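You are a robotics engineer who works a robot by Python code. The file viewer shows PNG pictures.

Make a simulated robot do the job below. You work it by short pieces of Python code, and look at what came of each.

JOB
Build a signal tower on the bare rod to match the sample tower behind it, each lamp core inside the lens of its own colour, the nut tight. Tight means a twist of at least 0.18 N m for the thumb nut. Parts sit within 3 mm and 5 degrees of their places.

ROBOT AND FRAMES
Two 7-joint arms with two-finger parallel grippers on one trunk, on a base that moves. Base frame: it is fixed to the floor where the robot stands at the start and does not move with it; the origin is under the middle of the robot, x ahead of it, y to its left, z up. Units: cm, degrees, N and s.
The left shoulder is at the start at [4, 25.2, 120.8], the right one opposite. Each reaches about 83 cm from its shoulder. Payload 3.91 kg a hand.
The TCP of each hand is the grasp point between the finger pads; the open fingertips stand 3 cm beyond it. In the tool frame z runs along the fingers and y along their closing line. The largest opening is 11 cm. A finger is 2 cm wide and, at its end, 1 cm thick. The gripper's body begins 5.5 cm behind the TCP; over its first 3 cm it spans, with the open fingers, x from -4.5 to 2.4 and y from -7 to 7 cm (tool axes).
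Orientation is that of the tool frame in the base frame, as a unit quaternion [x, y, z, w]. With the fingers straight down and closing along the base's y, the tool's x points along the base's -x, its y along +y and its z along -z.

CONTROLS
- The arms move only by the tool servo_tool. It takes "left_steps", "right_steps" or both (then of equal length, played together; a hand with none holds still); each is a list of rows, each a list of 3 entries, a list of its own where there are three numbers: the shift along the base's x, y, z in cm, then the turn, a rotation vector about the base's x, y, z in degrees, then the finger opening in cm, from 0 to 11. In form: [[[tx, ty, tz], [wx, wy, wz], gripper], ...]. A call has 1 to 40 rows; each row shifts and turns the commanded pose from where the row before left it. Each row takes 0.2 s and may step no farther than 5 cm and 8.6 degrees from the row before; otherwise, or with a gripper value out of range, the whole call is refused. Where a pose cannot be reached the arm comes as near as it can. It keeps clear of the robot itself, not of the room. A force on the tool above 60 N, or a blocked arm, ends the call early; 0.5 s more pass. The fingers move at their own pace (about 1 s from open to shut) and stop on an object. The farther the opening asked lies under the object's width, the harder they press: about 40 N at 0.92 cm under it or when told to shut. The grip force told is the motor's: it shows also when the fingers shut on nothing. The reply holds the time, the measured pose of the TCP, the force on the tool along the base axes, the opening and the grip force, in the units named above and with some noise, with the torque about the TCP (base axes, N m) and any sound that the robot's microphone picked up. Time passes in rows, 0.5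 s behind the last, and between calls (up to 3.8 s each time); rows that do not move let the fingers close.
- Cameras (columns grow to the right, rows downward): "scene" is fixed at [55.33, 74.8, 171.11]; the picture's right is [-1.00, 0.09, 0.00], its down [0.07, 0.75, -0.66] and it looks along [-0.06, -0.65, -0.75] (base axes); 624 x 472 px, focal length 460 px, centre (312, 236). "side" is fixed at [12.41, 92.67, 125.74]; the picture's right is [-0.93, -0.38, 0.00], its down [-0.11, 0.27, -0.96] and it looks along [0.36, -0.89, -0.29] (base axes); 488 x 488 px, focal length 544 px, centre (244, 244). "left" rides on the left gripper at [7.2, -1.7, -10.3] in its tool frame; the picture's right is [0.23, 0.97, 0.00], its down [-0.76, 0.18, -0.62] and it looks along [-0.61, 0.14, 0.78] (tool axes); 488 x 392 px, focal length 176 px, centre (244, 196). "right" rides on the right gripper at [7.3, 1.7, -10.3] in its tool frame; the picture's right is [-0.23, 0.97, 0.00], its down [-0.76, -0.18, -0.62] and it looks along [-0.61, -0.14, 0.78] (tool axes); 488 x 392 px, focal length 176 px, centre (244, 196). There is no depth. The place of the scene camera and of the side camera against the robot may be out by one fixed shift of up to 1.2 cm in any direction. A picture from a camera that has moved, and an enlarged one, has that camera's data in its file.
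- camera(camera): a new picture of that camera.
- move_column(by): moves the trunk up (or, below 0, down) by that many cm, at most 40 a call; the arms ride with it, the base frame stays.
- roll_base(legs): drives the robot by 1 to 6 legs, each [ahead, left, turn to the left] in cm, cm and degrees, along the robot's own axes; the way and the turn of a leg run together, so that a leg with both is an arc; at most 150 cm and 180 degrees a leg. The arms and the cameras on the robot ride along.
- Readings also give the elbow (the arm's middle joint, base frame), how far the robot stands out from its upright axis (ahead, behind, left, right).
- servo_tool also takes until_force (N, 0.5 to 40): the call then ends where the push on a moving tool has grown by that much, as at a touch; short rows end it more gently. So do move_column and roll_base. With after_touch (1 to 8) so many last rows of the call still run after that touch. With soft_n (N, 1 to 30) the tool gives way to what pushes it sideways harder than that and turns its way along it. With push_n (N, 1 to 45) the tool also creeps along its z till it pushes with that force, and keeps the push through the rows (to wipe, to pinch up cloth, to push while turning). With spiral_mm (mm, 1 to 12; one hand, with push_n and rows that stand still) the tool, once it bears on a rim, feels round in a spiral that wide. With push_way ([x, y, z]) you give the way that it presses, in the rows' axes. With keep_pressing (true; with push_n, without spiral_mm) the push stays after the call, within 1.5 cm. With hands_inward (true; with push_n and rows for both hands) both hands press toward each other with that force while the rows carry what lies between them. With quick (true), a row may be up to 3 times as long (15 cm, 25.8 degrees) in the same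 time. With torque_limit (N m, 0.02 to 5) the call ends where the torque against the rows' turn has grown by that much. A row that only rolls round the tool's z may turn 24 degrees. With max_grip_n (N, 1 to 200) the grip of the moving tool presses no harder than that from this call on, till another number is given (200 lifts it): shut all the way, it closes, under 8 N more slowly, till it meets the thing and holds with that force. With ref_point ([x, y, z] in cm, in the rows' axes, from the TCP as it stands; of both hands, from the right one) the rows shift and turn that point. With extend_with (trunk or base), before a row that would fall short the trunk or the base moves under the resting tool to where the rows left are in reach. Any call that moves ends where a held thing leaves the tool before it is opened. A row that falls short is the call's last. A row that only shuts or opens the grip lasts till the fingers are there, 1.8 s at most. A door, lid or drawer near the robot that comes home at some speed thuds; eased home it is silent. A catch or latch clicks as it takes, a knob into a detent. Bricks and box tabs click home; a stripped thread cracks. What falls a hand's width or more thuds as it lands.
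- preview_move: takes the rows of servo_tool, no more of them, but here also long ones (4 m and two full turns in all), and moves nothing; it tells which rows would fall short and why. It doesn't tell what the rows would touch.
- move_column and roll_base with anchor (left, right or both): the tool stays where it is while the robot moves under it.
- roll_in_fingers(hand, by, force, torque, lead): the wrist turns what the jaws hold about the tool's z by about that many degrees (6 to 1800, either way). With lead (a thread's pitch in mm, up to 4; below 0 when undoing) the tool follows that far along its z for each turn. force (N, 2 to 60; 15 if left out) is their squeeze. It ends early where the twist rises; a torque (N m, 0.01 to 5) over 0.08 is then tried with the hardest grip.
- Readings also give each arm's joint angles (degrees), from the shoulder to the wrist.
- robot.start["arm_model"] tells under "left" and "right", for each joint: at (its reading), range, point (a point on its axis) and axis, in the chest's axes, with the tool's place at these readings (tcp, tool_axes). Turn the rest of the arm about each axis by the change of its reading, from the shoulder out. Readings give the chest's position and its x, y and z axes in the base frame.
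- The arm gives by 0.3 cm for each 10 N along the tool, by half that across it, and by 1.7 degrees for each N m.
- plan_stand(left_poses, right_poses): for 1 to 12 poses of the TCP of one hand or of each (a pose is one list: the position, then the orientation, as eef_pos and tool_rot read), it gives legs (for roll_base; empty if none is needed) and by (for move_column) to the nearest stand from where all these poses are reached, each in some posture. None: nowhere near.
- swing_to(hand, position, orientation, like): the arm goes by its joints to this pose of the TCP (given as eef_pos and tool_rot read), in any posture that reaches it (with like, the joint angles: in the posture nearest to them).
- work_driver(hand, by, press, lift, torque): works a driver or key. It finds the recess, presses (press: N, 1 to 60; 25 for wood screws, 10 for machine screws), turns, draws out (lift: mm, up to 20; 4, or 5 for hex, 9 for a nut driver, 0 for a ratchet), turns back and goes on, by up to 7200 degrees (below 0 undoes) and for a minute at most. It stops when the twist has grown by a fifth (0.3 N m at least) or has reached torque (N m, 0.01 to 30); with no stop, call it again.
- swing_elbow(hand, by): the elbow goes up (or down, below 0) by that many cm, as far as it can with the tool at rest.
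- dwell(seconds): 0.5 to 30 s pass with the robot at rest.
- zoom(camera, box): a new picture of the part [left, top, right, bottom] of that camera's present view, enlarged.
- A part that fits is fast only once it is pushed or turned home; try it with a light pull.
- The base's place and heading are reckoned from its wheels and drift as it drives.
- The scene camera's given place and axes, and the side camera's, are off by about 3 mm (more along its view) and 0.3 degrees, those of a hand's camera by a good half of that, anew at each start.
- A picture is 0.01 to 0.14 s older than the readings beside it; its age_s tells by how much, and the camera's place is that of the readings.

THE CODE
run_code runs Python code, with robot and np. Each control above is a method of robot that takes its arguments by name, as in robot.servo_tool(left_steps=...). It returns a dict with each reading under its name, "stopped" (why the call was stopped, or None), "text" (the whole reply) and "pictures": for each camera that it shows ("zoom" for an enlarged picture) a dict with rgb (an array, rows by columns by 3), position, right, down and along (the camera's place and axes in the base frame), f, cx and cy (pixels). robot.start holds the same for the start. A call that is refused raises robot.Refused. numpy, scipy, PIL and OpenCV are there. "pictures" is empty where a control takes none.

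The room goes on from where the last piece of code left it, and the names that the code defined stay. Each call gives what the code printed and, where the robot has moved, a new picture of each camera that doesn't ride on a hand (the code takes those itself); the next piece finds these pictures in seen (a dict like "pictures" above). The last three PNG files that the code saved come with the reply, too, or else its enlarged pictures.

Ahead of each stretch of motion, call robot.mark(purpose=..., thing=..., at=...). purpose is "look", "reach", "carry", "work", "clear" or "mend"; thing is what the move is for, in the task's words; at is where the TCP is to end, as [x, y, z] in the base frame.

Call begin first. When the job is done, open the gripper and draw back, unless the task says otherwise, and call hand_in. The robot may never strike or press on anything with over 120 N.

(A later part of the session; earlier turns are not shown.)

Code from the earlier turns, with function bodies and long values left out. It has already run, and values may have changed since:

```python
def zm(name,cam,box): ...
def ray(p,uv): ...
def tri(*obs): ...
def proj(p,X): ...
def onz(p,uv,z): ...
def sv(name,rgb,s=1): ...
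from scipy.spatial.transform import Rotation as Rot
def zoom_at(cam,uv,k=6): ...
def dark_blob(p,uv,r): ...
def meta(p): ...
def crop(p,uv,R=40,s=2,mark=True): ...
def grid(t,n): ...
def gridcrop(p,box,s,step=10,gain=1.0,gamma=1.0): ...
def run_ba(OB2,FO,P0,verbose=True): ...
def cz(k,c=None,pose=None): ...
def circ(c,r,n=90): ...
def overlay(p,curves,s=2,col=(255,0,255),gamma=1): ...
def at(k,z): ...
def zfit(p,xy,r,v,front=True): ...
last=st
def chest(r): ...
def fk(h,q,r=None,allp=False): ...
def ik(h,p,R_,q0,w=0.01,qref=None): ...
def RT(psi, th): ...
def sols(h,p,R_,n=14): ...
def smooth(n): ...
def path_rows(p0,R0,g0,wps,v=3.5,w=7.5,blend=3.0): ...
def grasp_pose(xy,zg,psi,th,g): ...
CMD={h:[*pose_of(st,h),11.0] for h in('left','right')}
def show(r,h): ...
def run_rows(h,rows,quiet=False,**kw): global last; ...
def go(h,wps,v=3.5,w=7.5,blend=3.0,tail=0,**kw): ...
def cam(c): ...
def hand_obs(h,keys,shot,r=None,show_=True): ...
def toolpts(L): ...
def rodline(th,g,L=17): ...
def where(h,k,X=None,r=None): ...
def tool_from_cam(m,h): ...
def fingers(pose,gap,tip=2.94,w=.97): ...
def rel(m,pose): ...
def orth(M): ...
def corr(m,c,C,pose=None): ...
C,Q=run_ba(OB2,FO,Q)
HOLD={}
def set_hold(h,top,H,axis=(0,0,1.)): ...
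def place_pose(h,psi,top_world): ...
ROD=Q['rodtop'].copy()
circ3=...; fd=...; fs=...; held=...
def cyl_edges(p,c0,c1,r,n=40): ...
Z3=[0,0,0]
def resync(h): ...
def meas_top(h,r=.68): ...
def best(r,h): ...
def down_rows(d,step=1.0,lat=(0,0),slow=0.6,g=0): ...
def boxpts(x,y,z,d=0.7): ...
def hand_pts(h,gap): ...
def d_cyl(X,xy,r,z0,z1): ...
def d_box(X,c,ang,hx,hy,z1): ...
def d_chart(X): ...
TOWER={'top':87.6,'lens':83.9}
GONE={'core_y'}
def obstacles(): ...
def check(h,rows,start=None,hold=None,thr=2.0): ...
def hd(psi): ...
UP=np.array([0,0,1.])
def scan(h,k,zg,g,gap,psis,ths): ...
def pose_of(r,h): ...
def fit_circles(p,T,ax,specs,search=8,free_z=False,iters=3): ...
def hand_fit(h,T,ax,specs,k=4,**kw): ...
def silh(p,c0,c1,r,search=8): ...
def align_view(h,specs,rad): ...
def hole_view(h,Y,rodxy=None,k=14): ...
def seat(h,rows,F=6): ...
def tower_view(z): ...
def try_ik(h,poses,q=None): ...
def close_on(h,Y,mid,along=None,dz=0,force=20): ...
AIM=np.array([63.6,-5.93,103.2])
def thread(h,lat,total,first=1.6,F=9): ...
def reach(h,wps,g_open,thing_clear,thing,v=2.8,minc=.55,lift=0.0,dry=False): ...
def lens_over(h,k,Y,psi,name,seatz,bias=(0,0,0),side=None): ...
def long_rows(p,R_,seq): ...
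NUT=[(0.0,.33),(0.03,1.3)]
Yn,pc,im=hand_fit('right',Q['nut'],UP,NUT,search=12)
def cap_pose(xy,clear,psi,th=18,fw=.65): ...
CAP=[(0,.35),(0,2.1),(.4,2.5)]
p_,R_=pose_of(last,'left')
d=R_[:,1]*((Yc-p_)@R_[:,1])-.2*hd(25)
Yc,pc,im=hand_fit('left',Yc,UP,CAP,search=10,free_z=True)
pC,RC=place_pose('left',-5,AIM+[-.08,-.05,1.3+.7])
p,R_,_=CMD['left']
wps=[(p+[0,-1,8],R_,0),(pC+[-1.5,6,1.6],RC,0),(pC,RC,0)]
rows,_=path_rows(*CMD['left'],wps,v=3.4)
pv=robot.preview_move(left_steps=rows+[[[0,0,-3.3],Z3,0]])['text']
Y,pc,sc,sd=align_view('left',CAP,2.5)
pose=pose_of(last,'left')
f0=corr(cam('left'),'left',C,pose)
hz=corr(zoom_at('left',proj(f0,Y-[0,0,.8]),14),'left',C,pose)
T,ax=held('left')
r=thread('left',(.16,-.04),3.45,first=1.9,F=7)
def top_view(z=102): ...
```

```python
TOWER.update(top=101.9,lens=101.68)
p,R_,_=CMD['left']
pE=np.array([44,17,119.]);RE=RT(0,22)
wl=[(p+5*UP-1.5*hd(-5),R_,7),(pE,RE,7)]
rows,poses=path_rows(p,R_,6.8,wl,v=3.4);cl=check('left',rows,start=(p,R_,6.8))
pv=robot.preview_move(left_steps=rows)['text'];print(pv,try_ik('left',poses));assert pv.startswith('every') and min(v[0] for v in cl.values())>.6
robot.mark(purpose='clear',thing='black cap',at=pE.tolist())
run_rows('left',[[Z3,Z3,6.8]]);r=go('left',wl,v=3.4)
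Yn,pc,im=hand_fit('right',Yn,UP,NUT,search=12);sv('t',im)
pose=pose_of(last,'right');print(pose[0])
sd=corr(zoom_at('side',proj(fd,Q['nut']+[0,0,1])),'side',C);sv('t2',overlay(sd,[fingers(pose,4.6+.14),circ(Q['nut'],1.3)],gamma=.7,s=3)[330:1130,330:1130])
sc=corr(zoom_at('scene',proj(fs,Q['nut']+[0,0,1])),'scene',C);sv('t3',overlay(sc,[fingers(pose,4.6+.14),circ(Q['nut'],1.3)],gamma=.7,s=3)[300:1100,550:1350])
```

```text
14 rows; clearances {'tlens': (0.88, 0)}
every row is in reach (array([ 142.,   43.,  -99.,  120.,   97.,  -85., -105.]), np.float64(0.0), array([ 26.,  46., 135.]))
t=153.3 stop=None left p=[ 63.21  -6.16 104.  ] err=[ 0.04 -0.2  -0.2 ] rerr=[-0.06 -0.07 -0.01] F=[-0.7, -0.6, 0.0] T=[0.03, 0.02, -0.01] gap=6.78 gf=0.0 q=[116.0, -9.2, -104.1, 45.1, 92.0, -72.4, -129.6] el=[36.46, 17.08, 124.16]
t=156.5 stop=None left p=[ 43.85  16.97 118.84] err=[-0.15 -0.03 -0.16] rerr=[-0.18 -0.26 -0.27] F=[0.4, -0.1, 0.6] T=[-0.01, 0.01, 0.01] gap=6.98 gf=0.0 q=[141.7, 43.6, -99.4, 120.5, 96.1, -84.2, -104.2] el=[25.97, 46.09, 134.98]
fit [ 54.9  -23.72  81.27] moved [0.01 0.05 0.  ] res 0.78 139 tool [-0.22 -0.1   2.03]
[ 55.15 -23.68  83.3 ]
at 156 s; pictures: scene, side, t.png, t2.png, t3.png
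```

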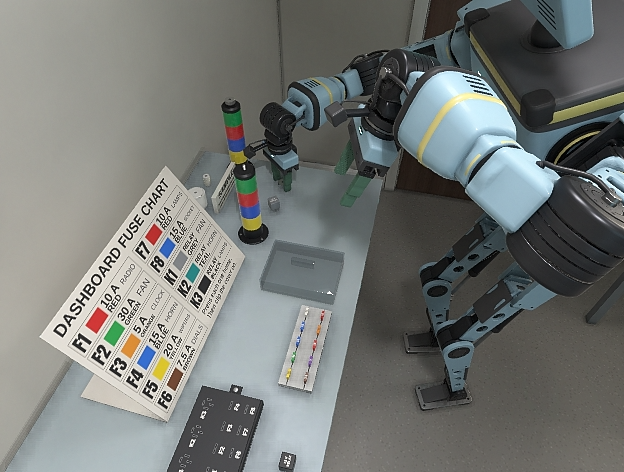

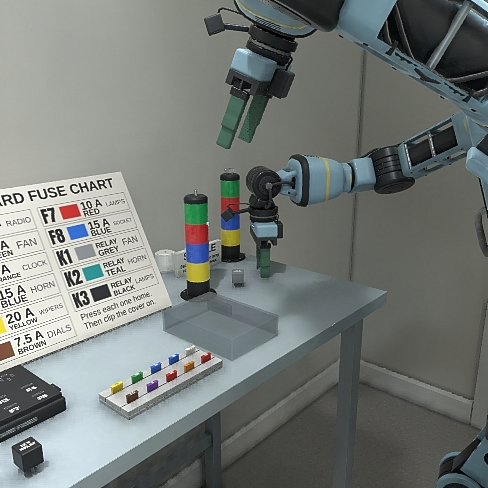

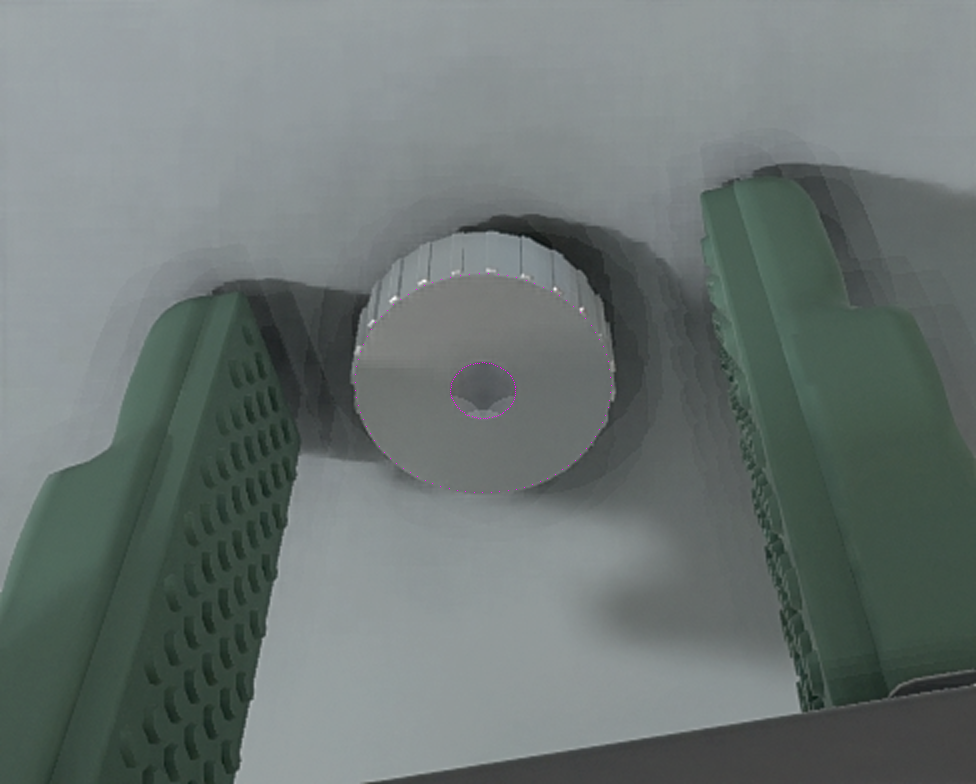

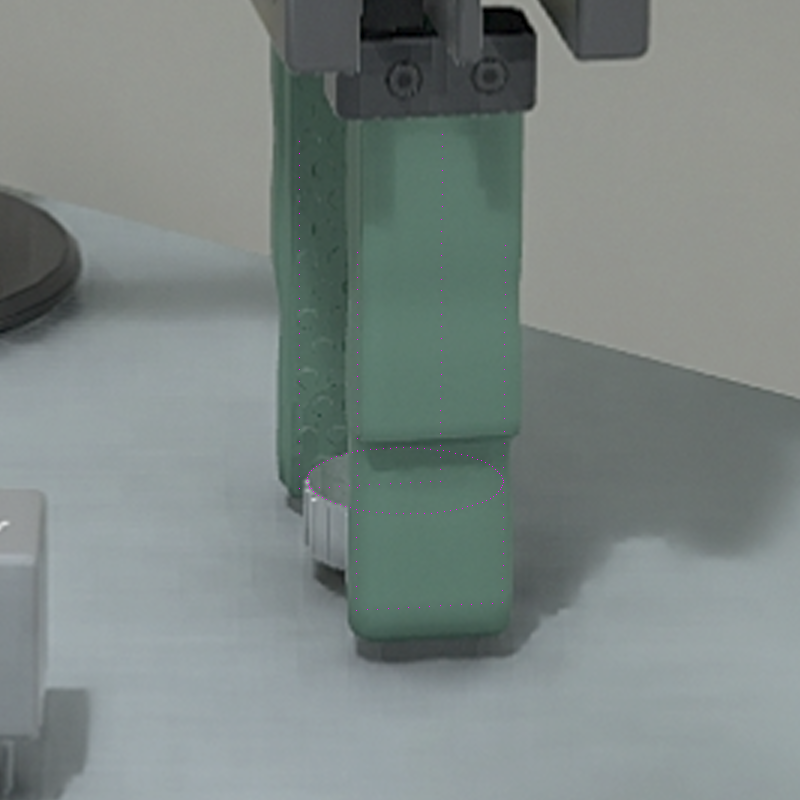

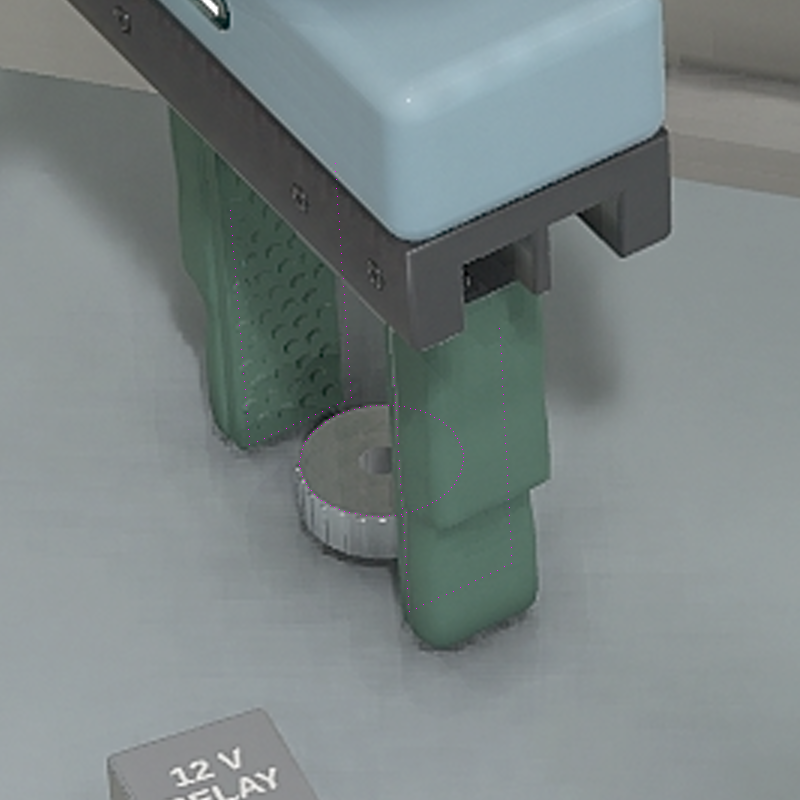

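```python
p_,R_=pose_of(last,'right');d=R_@[-.19,-.10,0];d[2]=0.03
robot.mark(purpose='reach',thing='thumb nut',at=(p_+d).round(1).tolist())
r=run_rows('right',[[d.tolist(),Z3,3.6],[Z3,Z3,0]],max_grip_n=20)
Yn,pc,im=hand_fit('right',Yn,UP,NUT,search=12);sv('t',im)
set_hold('right',Yn,1.4);GONE.add('nut');print(HOLD['right'])
def place_pose2(h,psi,top_world):
    R__=RT(psi,0);a=R__@HOLD[h]['ax'];R__=Rot.from_rotvec(np.cross(a,UP)).as_matrix()@R__
    return np.array(top_world)-R__@HOLD[h]['top'],R__
pC,RC=place_pose2('right',112,AIM+[-.03,0,1.4+.6])
p,R_,_=CMD['right']
wps=[(p+[0,.3,7],R_,0),(pC+[-3,-5.5,1.6],RT(100,0),0),(pC,RC,0)]
rows,poses=path_rows(*CMD['right'],wps,v=3.0)
cl=check('right',rows,hold=1.3,thr=4)
turn=[[[0,0,-.9],Z3,0]]+[[Z3,[0,0,-24],0]]*9
print(robot.preview_move(right_steps=rows+turn)['text'],try_ik('right',poses))
```

```text
t=157.7 stop=None right p=[ 54.91 -23.77  83.43] err=[ 0.05 -0.06 -0.03] rerr=[-0.17  0.19  0.02] F=[-0.8, -0.2, 0.3] T=[-0.03, 0.0, -0.02] gap=2.5 gf=19.3 q=[71.7, 31.0, -61.0, 75.6, -121.6, 89.6, 6.8] el=[28.93, -40.23, 104.39]
fit [ 54.88 -23.77  81.27] moved [-0.03 -0.05  0.  ] res 0.94 140 tool [-0.02 -0.03  2.16]
{'top': array([-0.02, -0.03,  2.16]), 'ax': array([-0.,  0., -1.]), 'H': 1.4}
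17 rows; clearances {'table': (0.27, 0), 'tlens': (1.82, 16), 'rod': (0.9, 15), 'tcore': (1.93, 16)}
every row is in reach (array([ 107.,   -3.,  -67.,   35., -111.,  102.,  -77.]), np.float64(0.0), array([ 37., -21., 121.]))
at 158 s; pictures: scene, side, t.png
```

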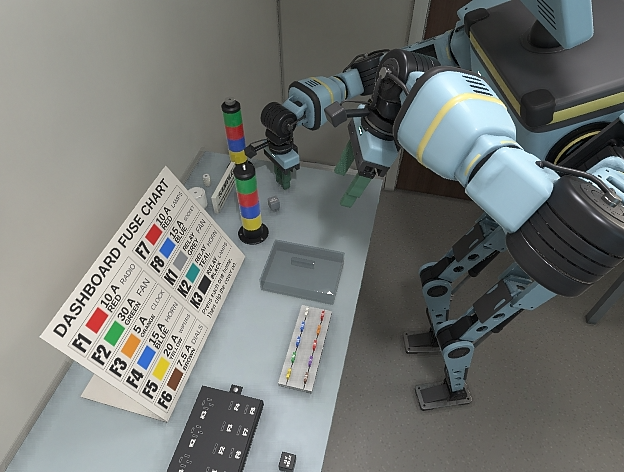

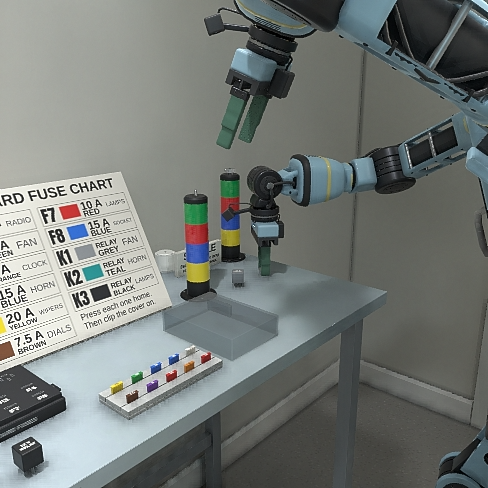

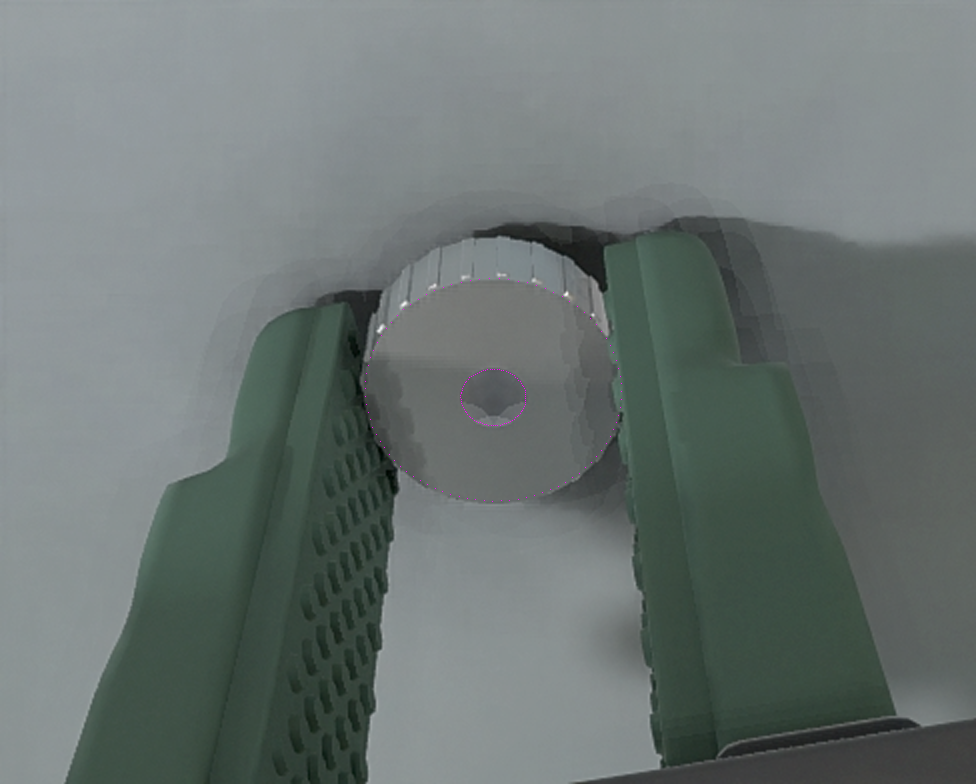

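```python
RC=RT(112,0);pC=AIM+[-.03,0,1.4+.6]-RC@HOLD['right']['top']
wps=[(p+[0,.3,7],R_,0),(pC+[-3,-5.5,1.6],RT(100,0),0),(pC,RC,0)]
robot.mark(purpose='carry',thing='thumb nut',at=(pC-[0,0,.8]).round(1).tolist())
r=go('right',wps,v=3.0,tail=1)
def nut_view():
    T,ax=held('right');Y,pc,im=hand_fit('right',T,ax,NUT,search=6)
    sc=corr(zoom_at('scene',proj(fs,Y-[0,0,1])),'scene',C);sd=corr(zoom_at('side',proj(fd,Y-[0,0,1])),'side',C)
    Ys,e,n=fit_circles(sc,Y,ax,NUT,search=6)
    print('scene fit',Ys,round(e,2),'tri',tri((pc,proj(pc,Y)),(sc,proj(sc,Ys))),'ROD',ROD,'side pred',(Y-ROD)@sd['right'])
    cur=lambda p_:[circ3(Y,ax,.33),circ3(Y,ax,1.3),circ3(Y-1.4*ax,ax,.7),cyl_edges(p_,Y-.9*ax,Y-1.4*ax,.7,8),cyl_edges(p_,ROD,ROD-[0,0,1.2],.3,12),circ(ROD,.2,20),circ(np.r_[ROD[:2],101.98],2.1),circ(np.r_[ROD[:2],101.58],2.5),circ(np.r_[ROD[:2],101.98],.35,30)]
    sv('t',overlay(pc,cur(pc),gamma=.6));sv('t2',overlay(sc,cur(sc),gamma=.7,s=5)[700:1700,1060:2060]);sv('t3',overlay(sd,cur(sd),gamma=.7,s=5)[770:1670,720:1720])
    return Y,pc,sc,sd
Y,pc,sc,sd=nut_view()
```

```text
t=161.5 stop=None right p=[ 63.62  -5.88 107.25] err=[ 0.03  0.02 -0.12] rerr=[-0.29 -0.22 -0.08] F=[0.6, 0.2, -0.6] T=[-0.03, 0.02, 0.03] gap=2.5 gf=18.5 q=[108.9, -2.1, -73.2, 34.7, -104.1, 99.8, -76.3] el=[37.34, -20.6, 121.62]
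fit [ 63.6   -5.92 105.08] moved [-0.01 -0.    0.  ] res 0.51 145 tool [-0.02 -0.03  2.16]
scene fit [ 63.81  -6.09 105.08] 0.32 tri (array([ 63.68,  -5.76, 105.35]), [0.096, 0.096]) ROD [ 63.62  -5.98 103.21] side pred -0.010938796965122309
at 162 s; pictures: scene, side, t.png, t2.png, t3.png
```

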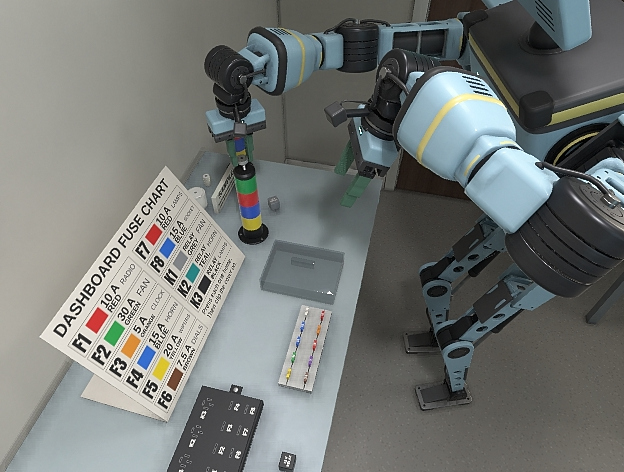

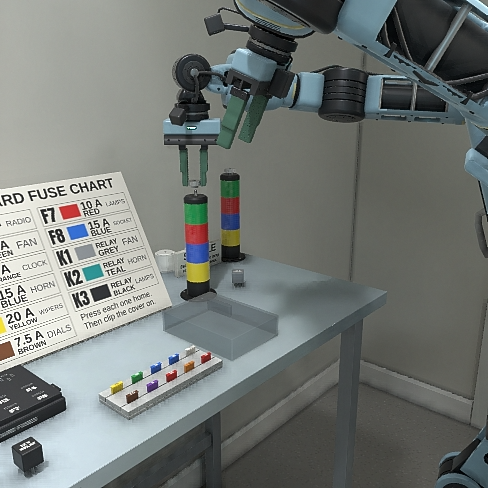

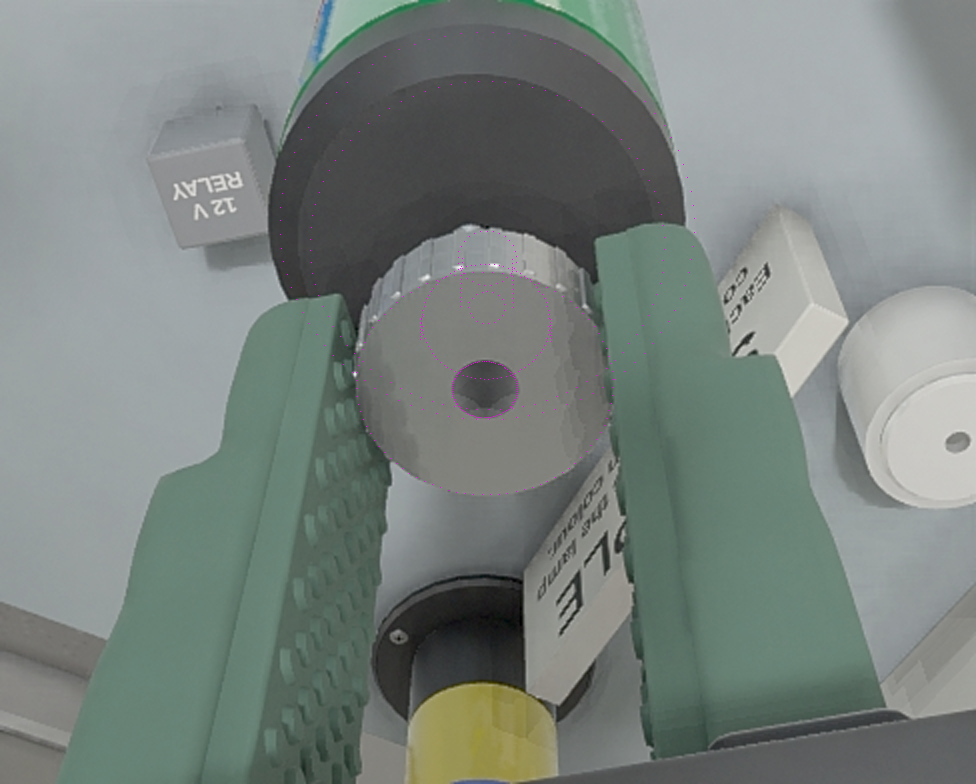

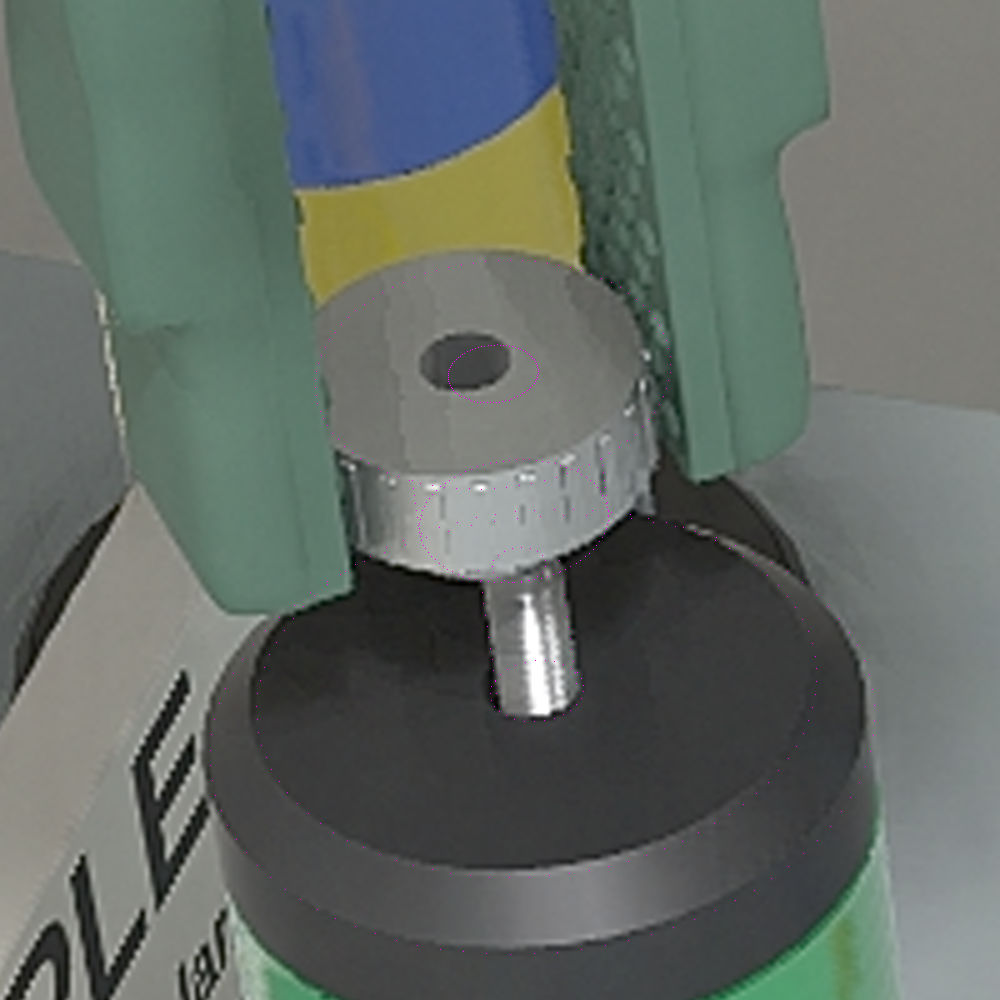

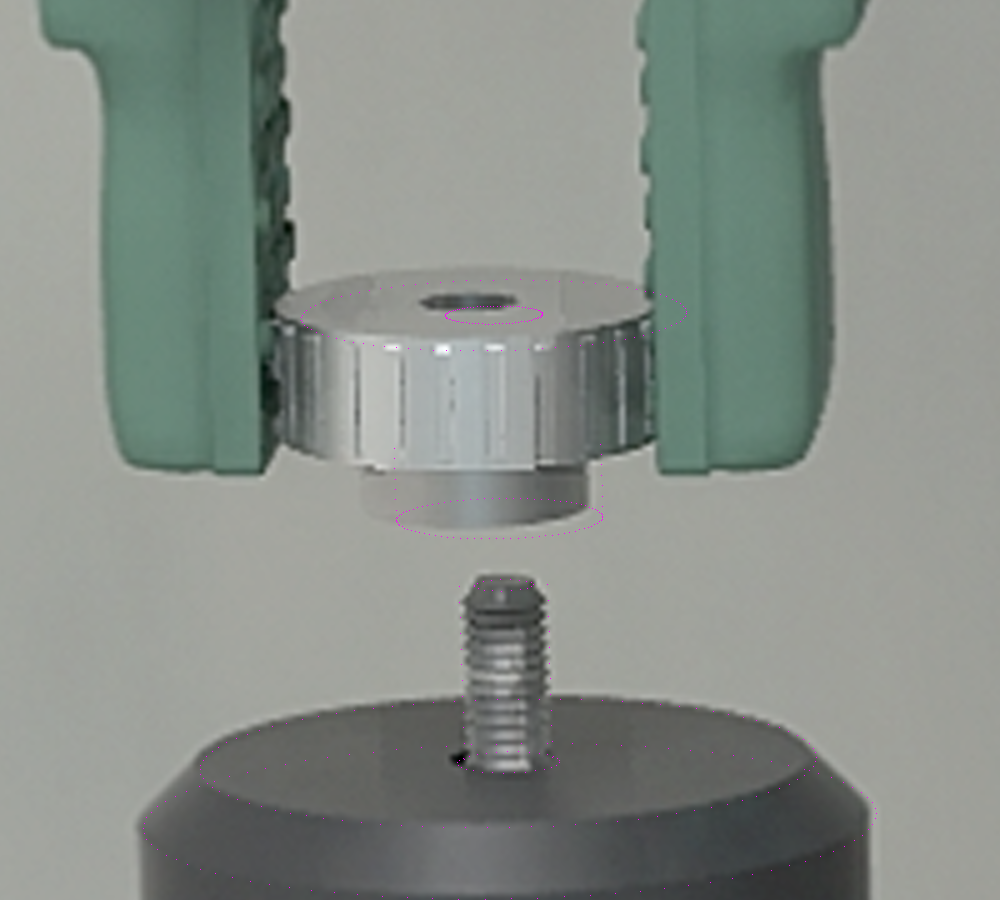

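```python
r=seat('right',[[[-.18,0,-.12],Z3,0],[[0,0,-.12],Z3,0]]+[[[0,0,-.1],Z3,0]]*8,F=3)
Y,pc,sc,sd=nut_view()
```

```text
t=163.8 stop=stopped in row 9 (right hand): the force on the tool changed by as much as was asked; the commanded pose now lies on the row's line, as far along as the tool got right p=[ 63.38  -5.97 106.58] err=[-0.02 -0.07  0.25] rerr=[-0.45 -0.25 -0.24] F=[-0.4, -0.3, -1.4] T=[-0.03, -0.02, -0.02] gap=2.5 gf=19.0 q=[108.0, -0.9, -73.4, 37.2, -104.1, 99.6, -75.0] el=[37.26, -21.67, 121.05]
(array([ 63.38,  -6.02, 104.42]), array([-0.,  0.,  1.]))
fit [ 63.37  -6.02 104.42] moved [-0. -0.  0.] res 0.56 145 tool [-0.02 -0.03  2.16]
scene fit [ 63.56  -6.13 104.42] 0.34 tri (array([ 63.45,  -5.92, 104.58]), [0.093, 0.093]) ROD [ 63.62  -5.98 103.21] side pred 0.24072988371347534
at 164 s; pictures: scene, side, t.png, t2.png, t3.png
```

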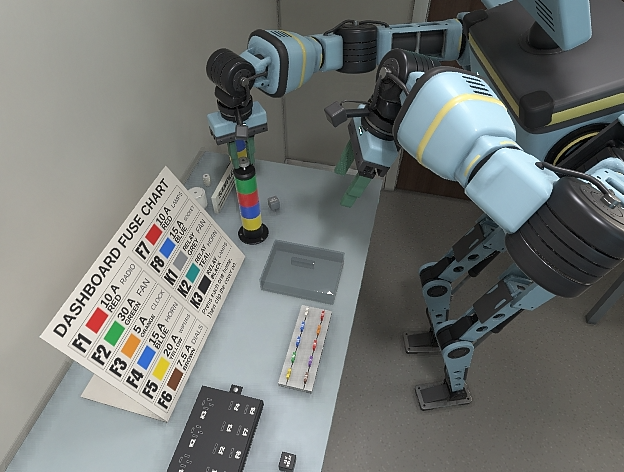

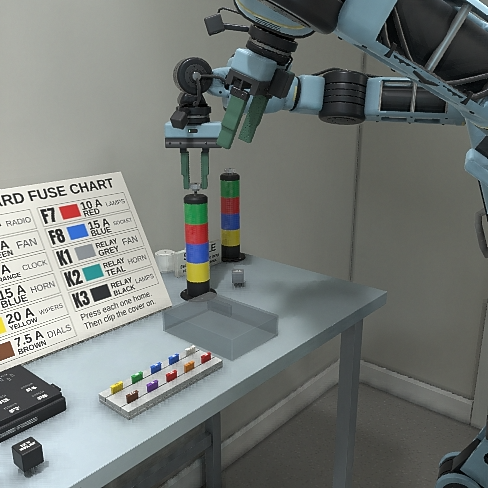

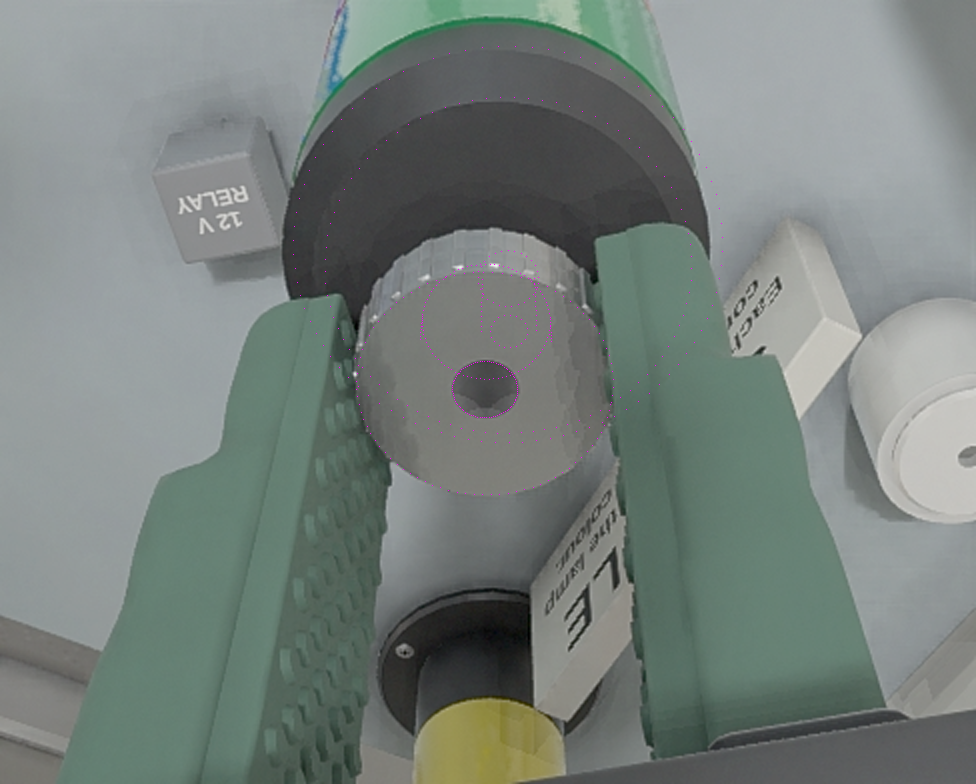

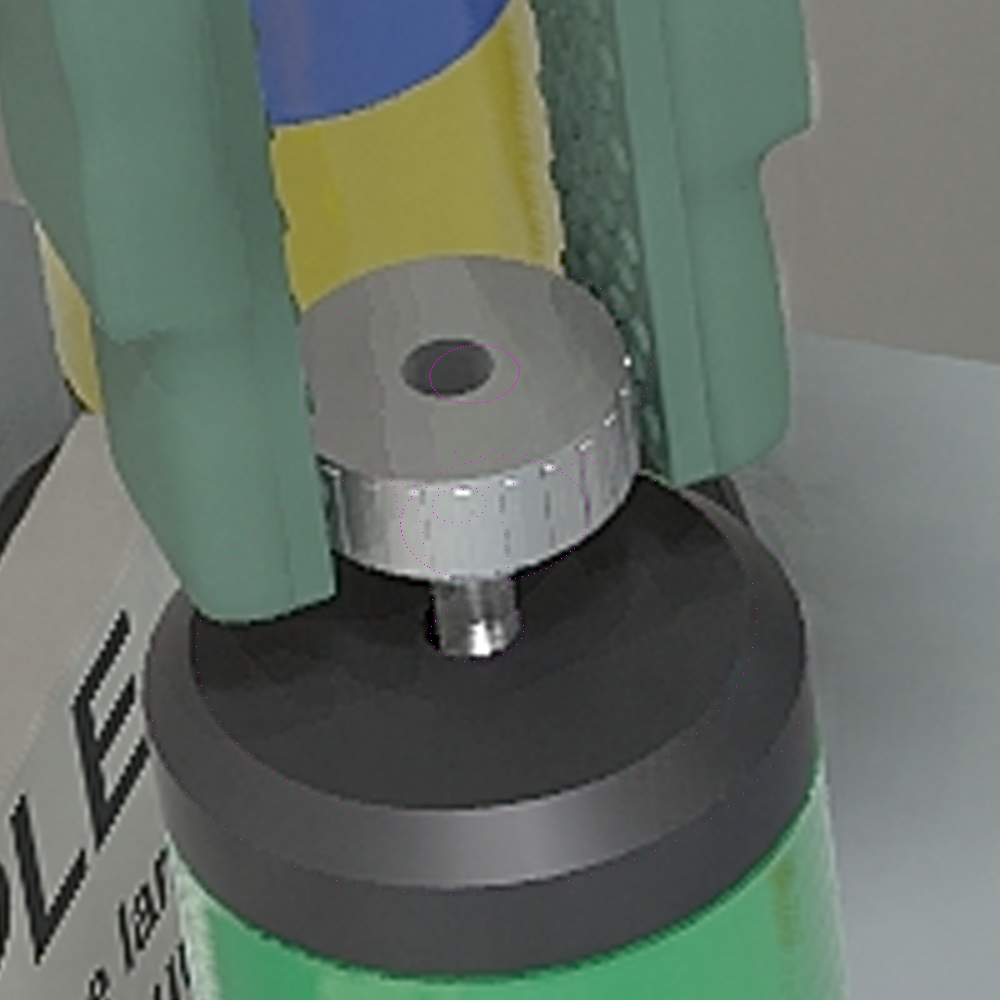

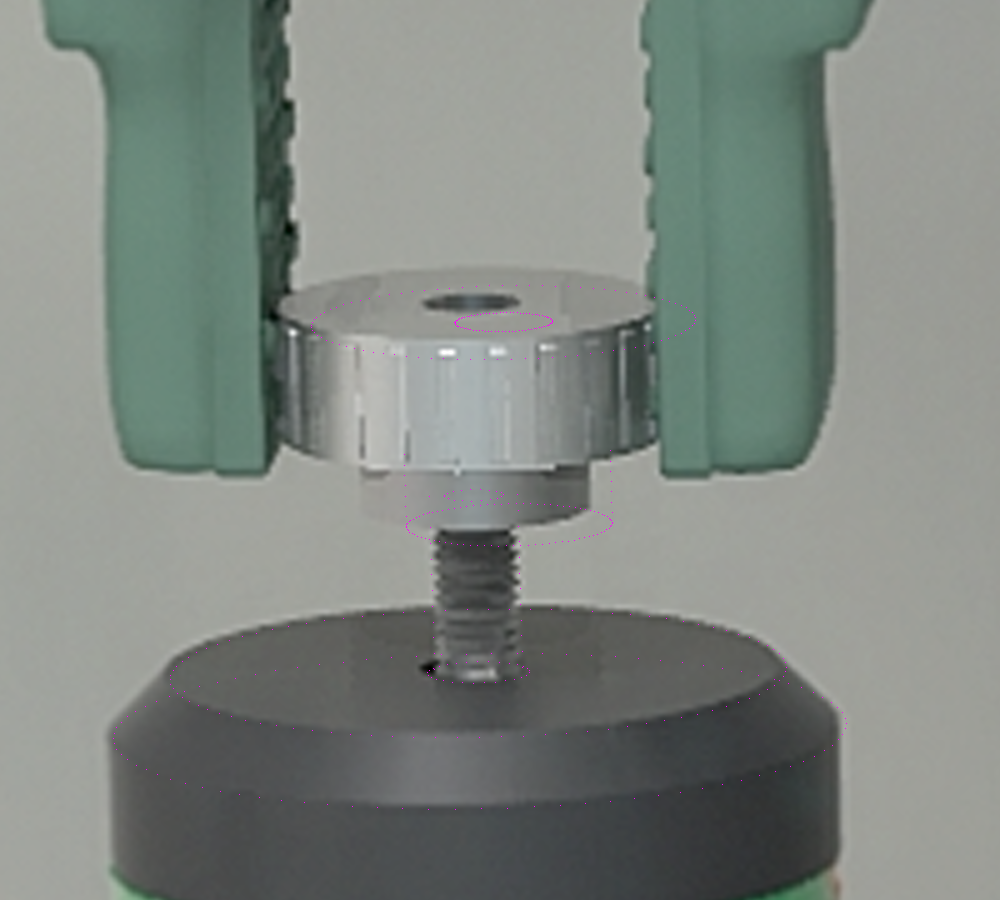

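```python
robot.mark(purpose='work',thing='thumb nut',at=(pose_of(last,'right')[0]-[0,0,1.15]).round(1).tolist())
rows=[[Z3,Z3,0]]*2+[[Z3,[0,0,-10],0]]+[[Z3,[0,0,-20],0]]*10+[[Z3,[0,0,-10],0]]
r=run_rows('right',rows,push_n=4,torque_limit=0.12);print(r['text'][r['text'].find('right_eef'):])
def side_nut(nm='t3'):
    sd=corr(zoom_at('side',proj(fd,np.r_[ROD[:2],103])),'side',C);sc=corr(zoom_at('scene',proj(fs,np.r_[ROD[:2],103])),'scene',C)
    cur=[circ(np.r_[ROD[:2],101.98],2.1),circ(np.r_[ROD[:2],103.38],1.3)]
    sv(nm,overlay(sd,cur,gamma=.7,s=5)[770:1670,720:1720]);sv('t2',overlay(sc,cur,gamma=.7,s=5)[700:1700,1060:2060]);return sd,sc
side_nut();T,ax=held('right');Y,pc,im=hand_fit('right',T,ax,NUT,search=6);sv('t',im)
```

```text
t=167.3 stop=None right p=[ 63.49  -5.97 105.78] err=[ 0.08 -0.07 -0.92] rerr=[ 0.34 -0.46 -0.14] F=[4.3, 0.6, 1.7] T=[0.04, 0.01, 0.04] gap=2.52 gf=19.2 q=[104.7, -1.0, -66.0, 38.7, -111.5, 101.1, 144.8] el=[37.28, -21.78, 119.35]
right_eef_pos: [63.57, -5.96, 105.79]
right_tool_rot: [-0.587, 0.81, 0.0, 0.005]
right_contact_force: [4.3, 0.6, 1.7]
right_torque: [0.04, 0.01, 0.04]
right_finger_gap: 2.52
right_grasp_force: 19.2
right_joint angles: [104.7, -1.0, -66.0, 38.7, -111.5, 101.1, 144.8]
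right_elbow: [37.28, -21.78, 119.35]
right joints allow a turn about the tool's z of: [30.0, -310.0]
trunk travel left (down, up): [-46.3, 5.2]
robot x, y, heading: [-0.17, 0.04, 0.0]
stands out: [69.5, 28.0, 52.8, 31.5]
chest position: [2.21, -0.08, 121.32]
chest axes: [[0.9479, 0.0, -0.3186], [0.0, 1.0, 0.0], [0.3186, 0.0, 0.9479]]
fit [ 63.54  -5.95 103.62] moved [0.01 0.   0.  ] res 0.48 145 tool [-0.02 -0.03  2.16]
at 167 s; pictures: scene, side, t3.png, t2.png, t.png
```

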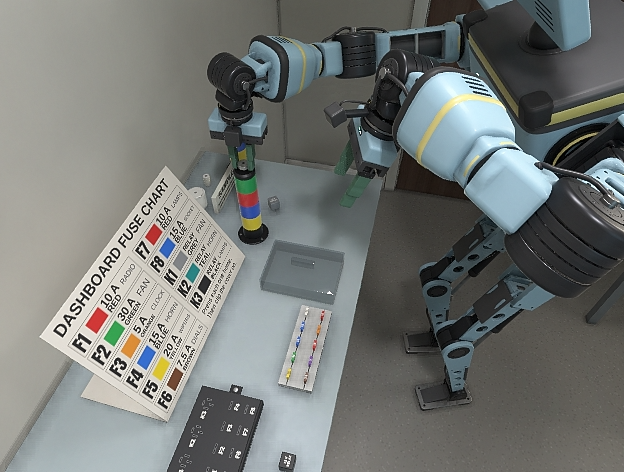

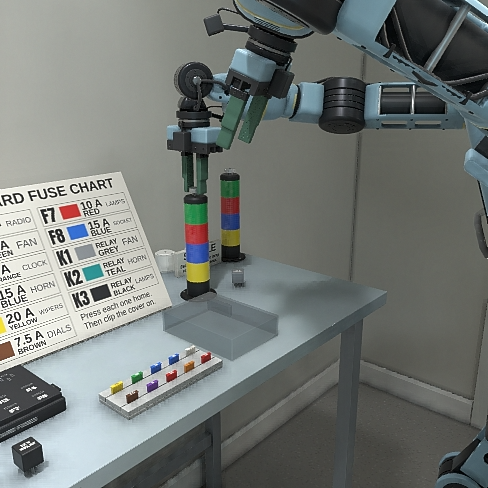

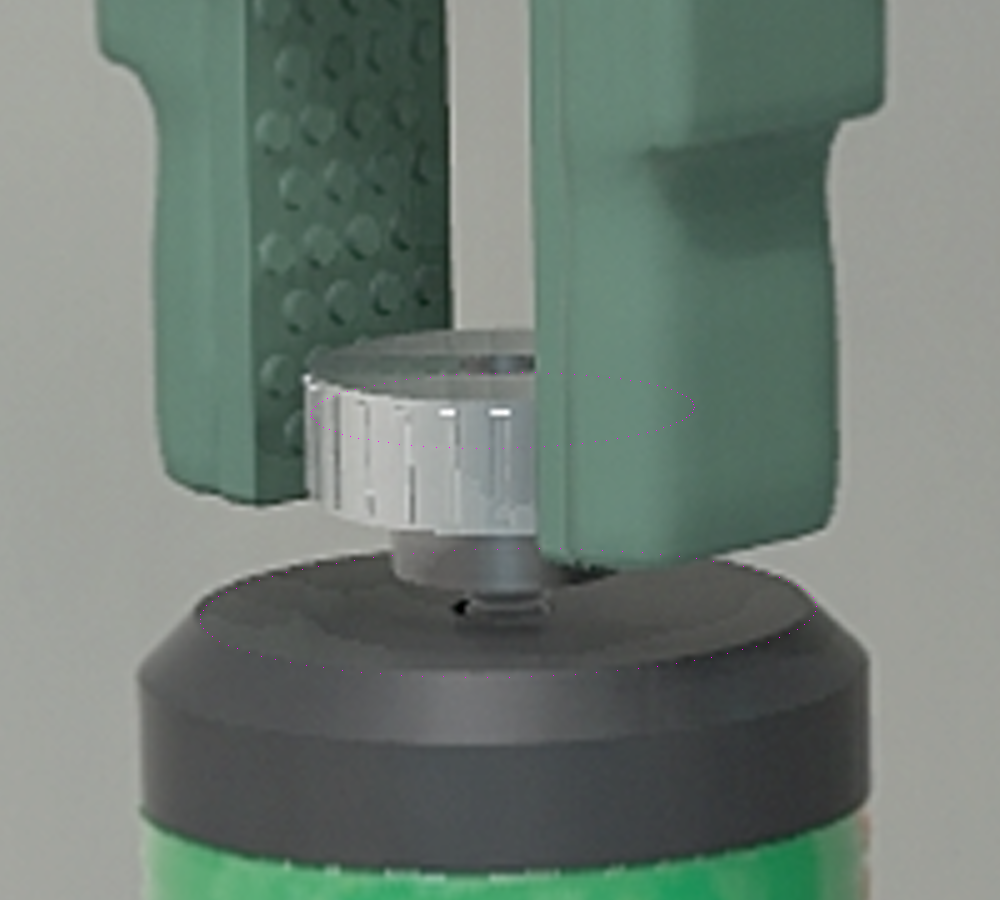

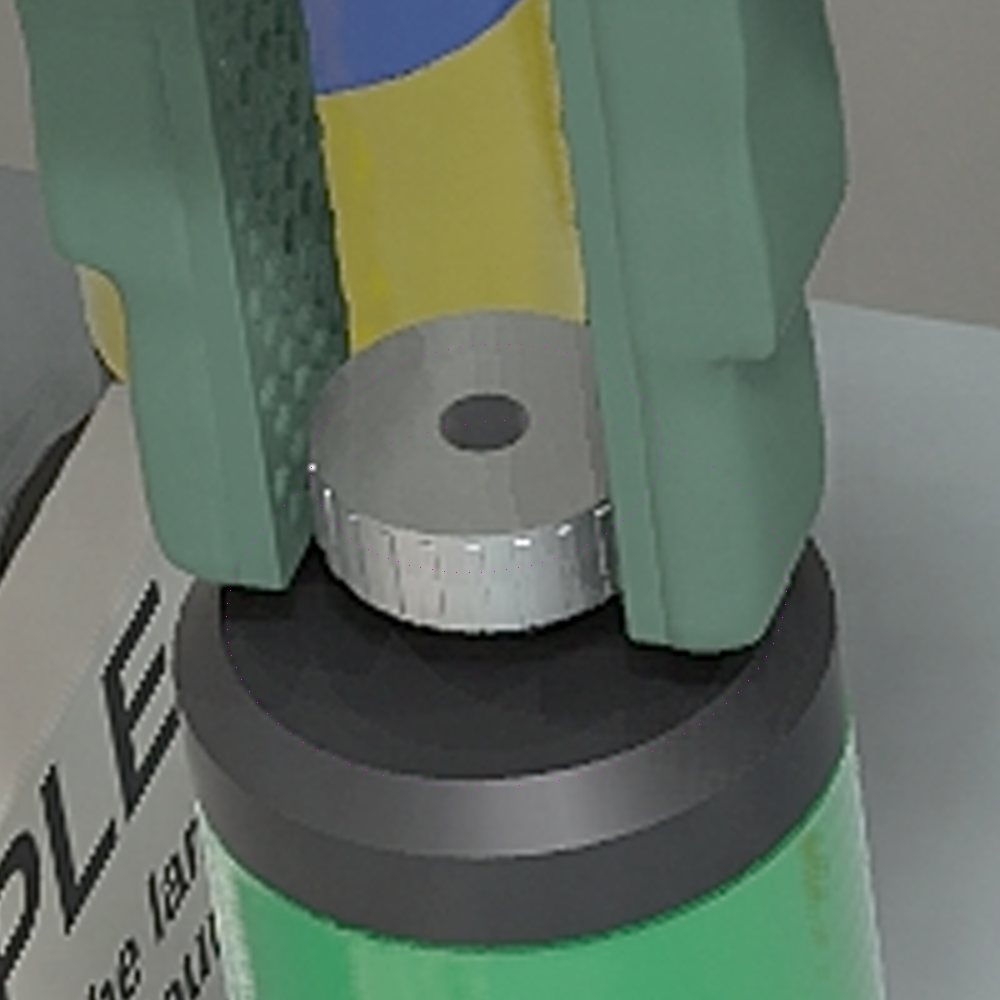

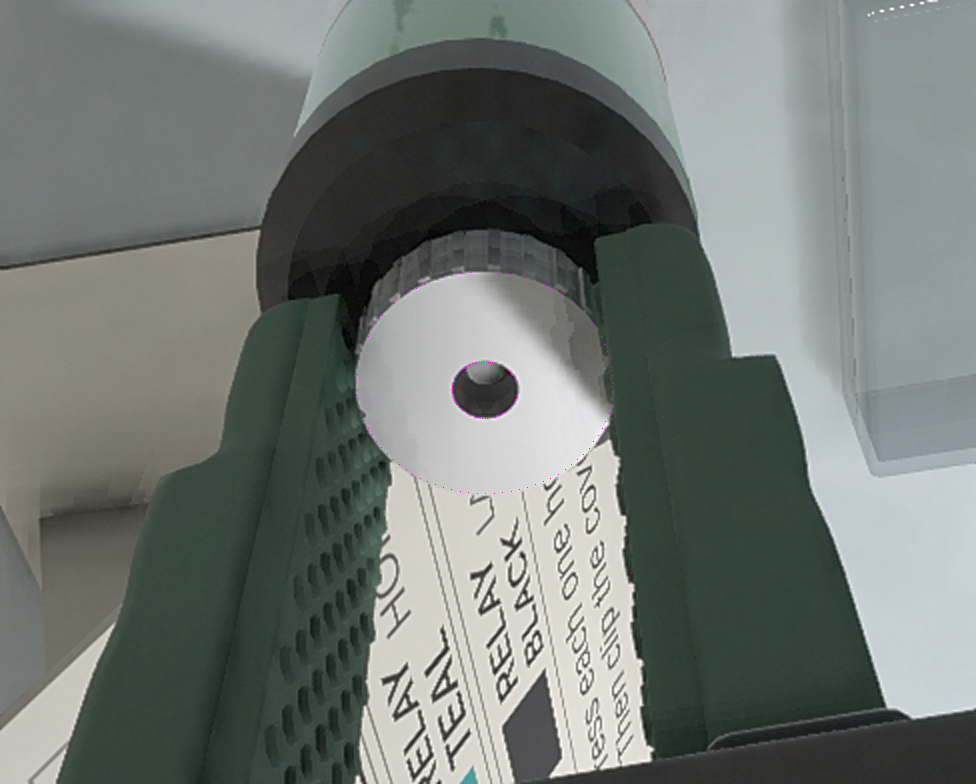

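```python
resync('right')
r=run_rows('right',[[[.06,.01,0],Z3,0]])
r=robot.roll_in_fingers(hand='right',by=1500,force=15,torque=0.27,lead=1.0);last=r
print({k:v for k,v in r.items() if not k.startswith('left') and k not in('text','pictures')});print(r['text'][-500:])
side_nut();sv('t',cam('right')['rgb'],2)
```

```text
t=167.7 stop=None right p=[ 63.53  -5.87 105.83] err=[-0.02  0.1   0.05] rerr=[0. 0. 0.] F=[2.5, 1.6, 1.2] T=[0.04, -0.03, -0.02] gap=2.52 gf=19.3 q=[104.8, -1.2, -66.0, 38.2, -111.5, 101.0, 144.5] el=[37.22, -21.67, 119.59]
{'stopped': None, 't': 235.4, 'right_eef_pos': [63.57, -6.01, 105.55], 'right_tool_rot': [-0.511, 0.86, -0.002, 0.006], 'right_contact_force': [0.4, 0.5, 0.1], 'right_mean force': [-0.15, -0.12, -0.04], 'right_torque': [0.0, 0.03, 0.01], 'right_finger_gap': 3.94, 'right_grasp_force': 0.1, 'right_joint angles': [109.9, 0.6, -82.9, 39.0, -94.9, 94.8, 156.7], 'right_elbow': [37.06, -22.6, 122.14], 'trunk travel left (down, up)': [-46.2, 5.2], 'robot x, y, heading': [-0.17, 0.04, 0.0], 'stands out': [69.5, 28.0, 52.8, 30.8], 'chest position': [2.23, 0.04, 121.34], 'chest axes': [[0.9481, 0.0, -0.3181], [0.0, 1.0, 0.0], [0.3181, 0.0, 0.9481]], 'fingers rolled': 1090.0, 'strokes': 7}
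4, 0.5, 0.1]
right_mean force: [-0.15, -0.12, -0.04]
right_torque: [0.0, 0.03, 0.01]
right_finger_gap: 3.94
right_grasp_force: 0.1
right_joint angles: [109.9, 0.6, -82.9, 39.0, -94.9, 94.8, 156.7]
right_elbow: [37.06, -22.6, 122.14]
trunk travel left (down, up): [-46.2, 5.2]
robot x, y, heading: [-0.17, 0.04, 0.0]
stands out: [69.5, 28.0, 52.8, 30.8]
chest position: [2.23, 0.04, 121.34]
chest axes: [[0.9481, 0.0, -0.3181], [0.0, 1.0, 0.0], [0.3181, 0.0, 0.9481]]
fingers rolled: 1090.0
strokes: 7
at 235 s; pictures: scene, side, t3.png, t2.png, t.png
```

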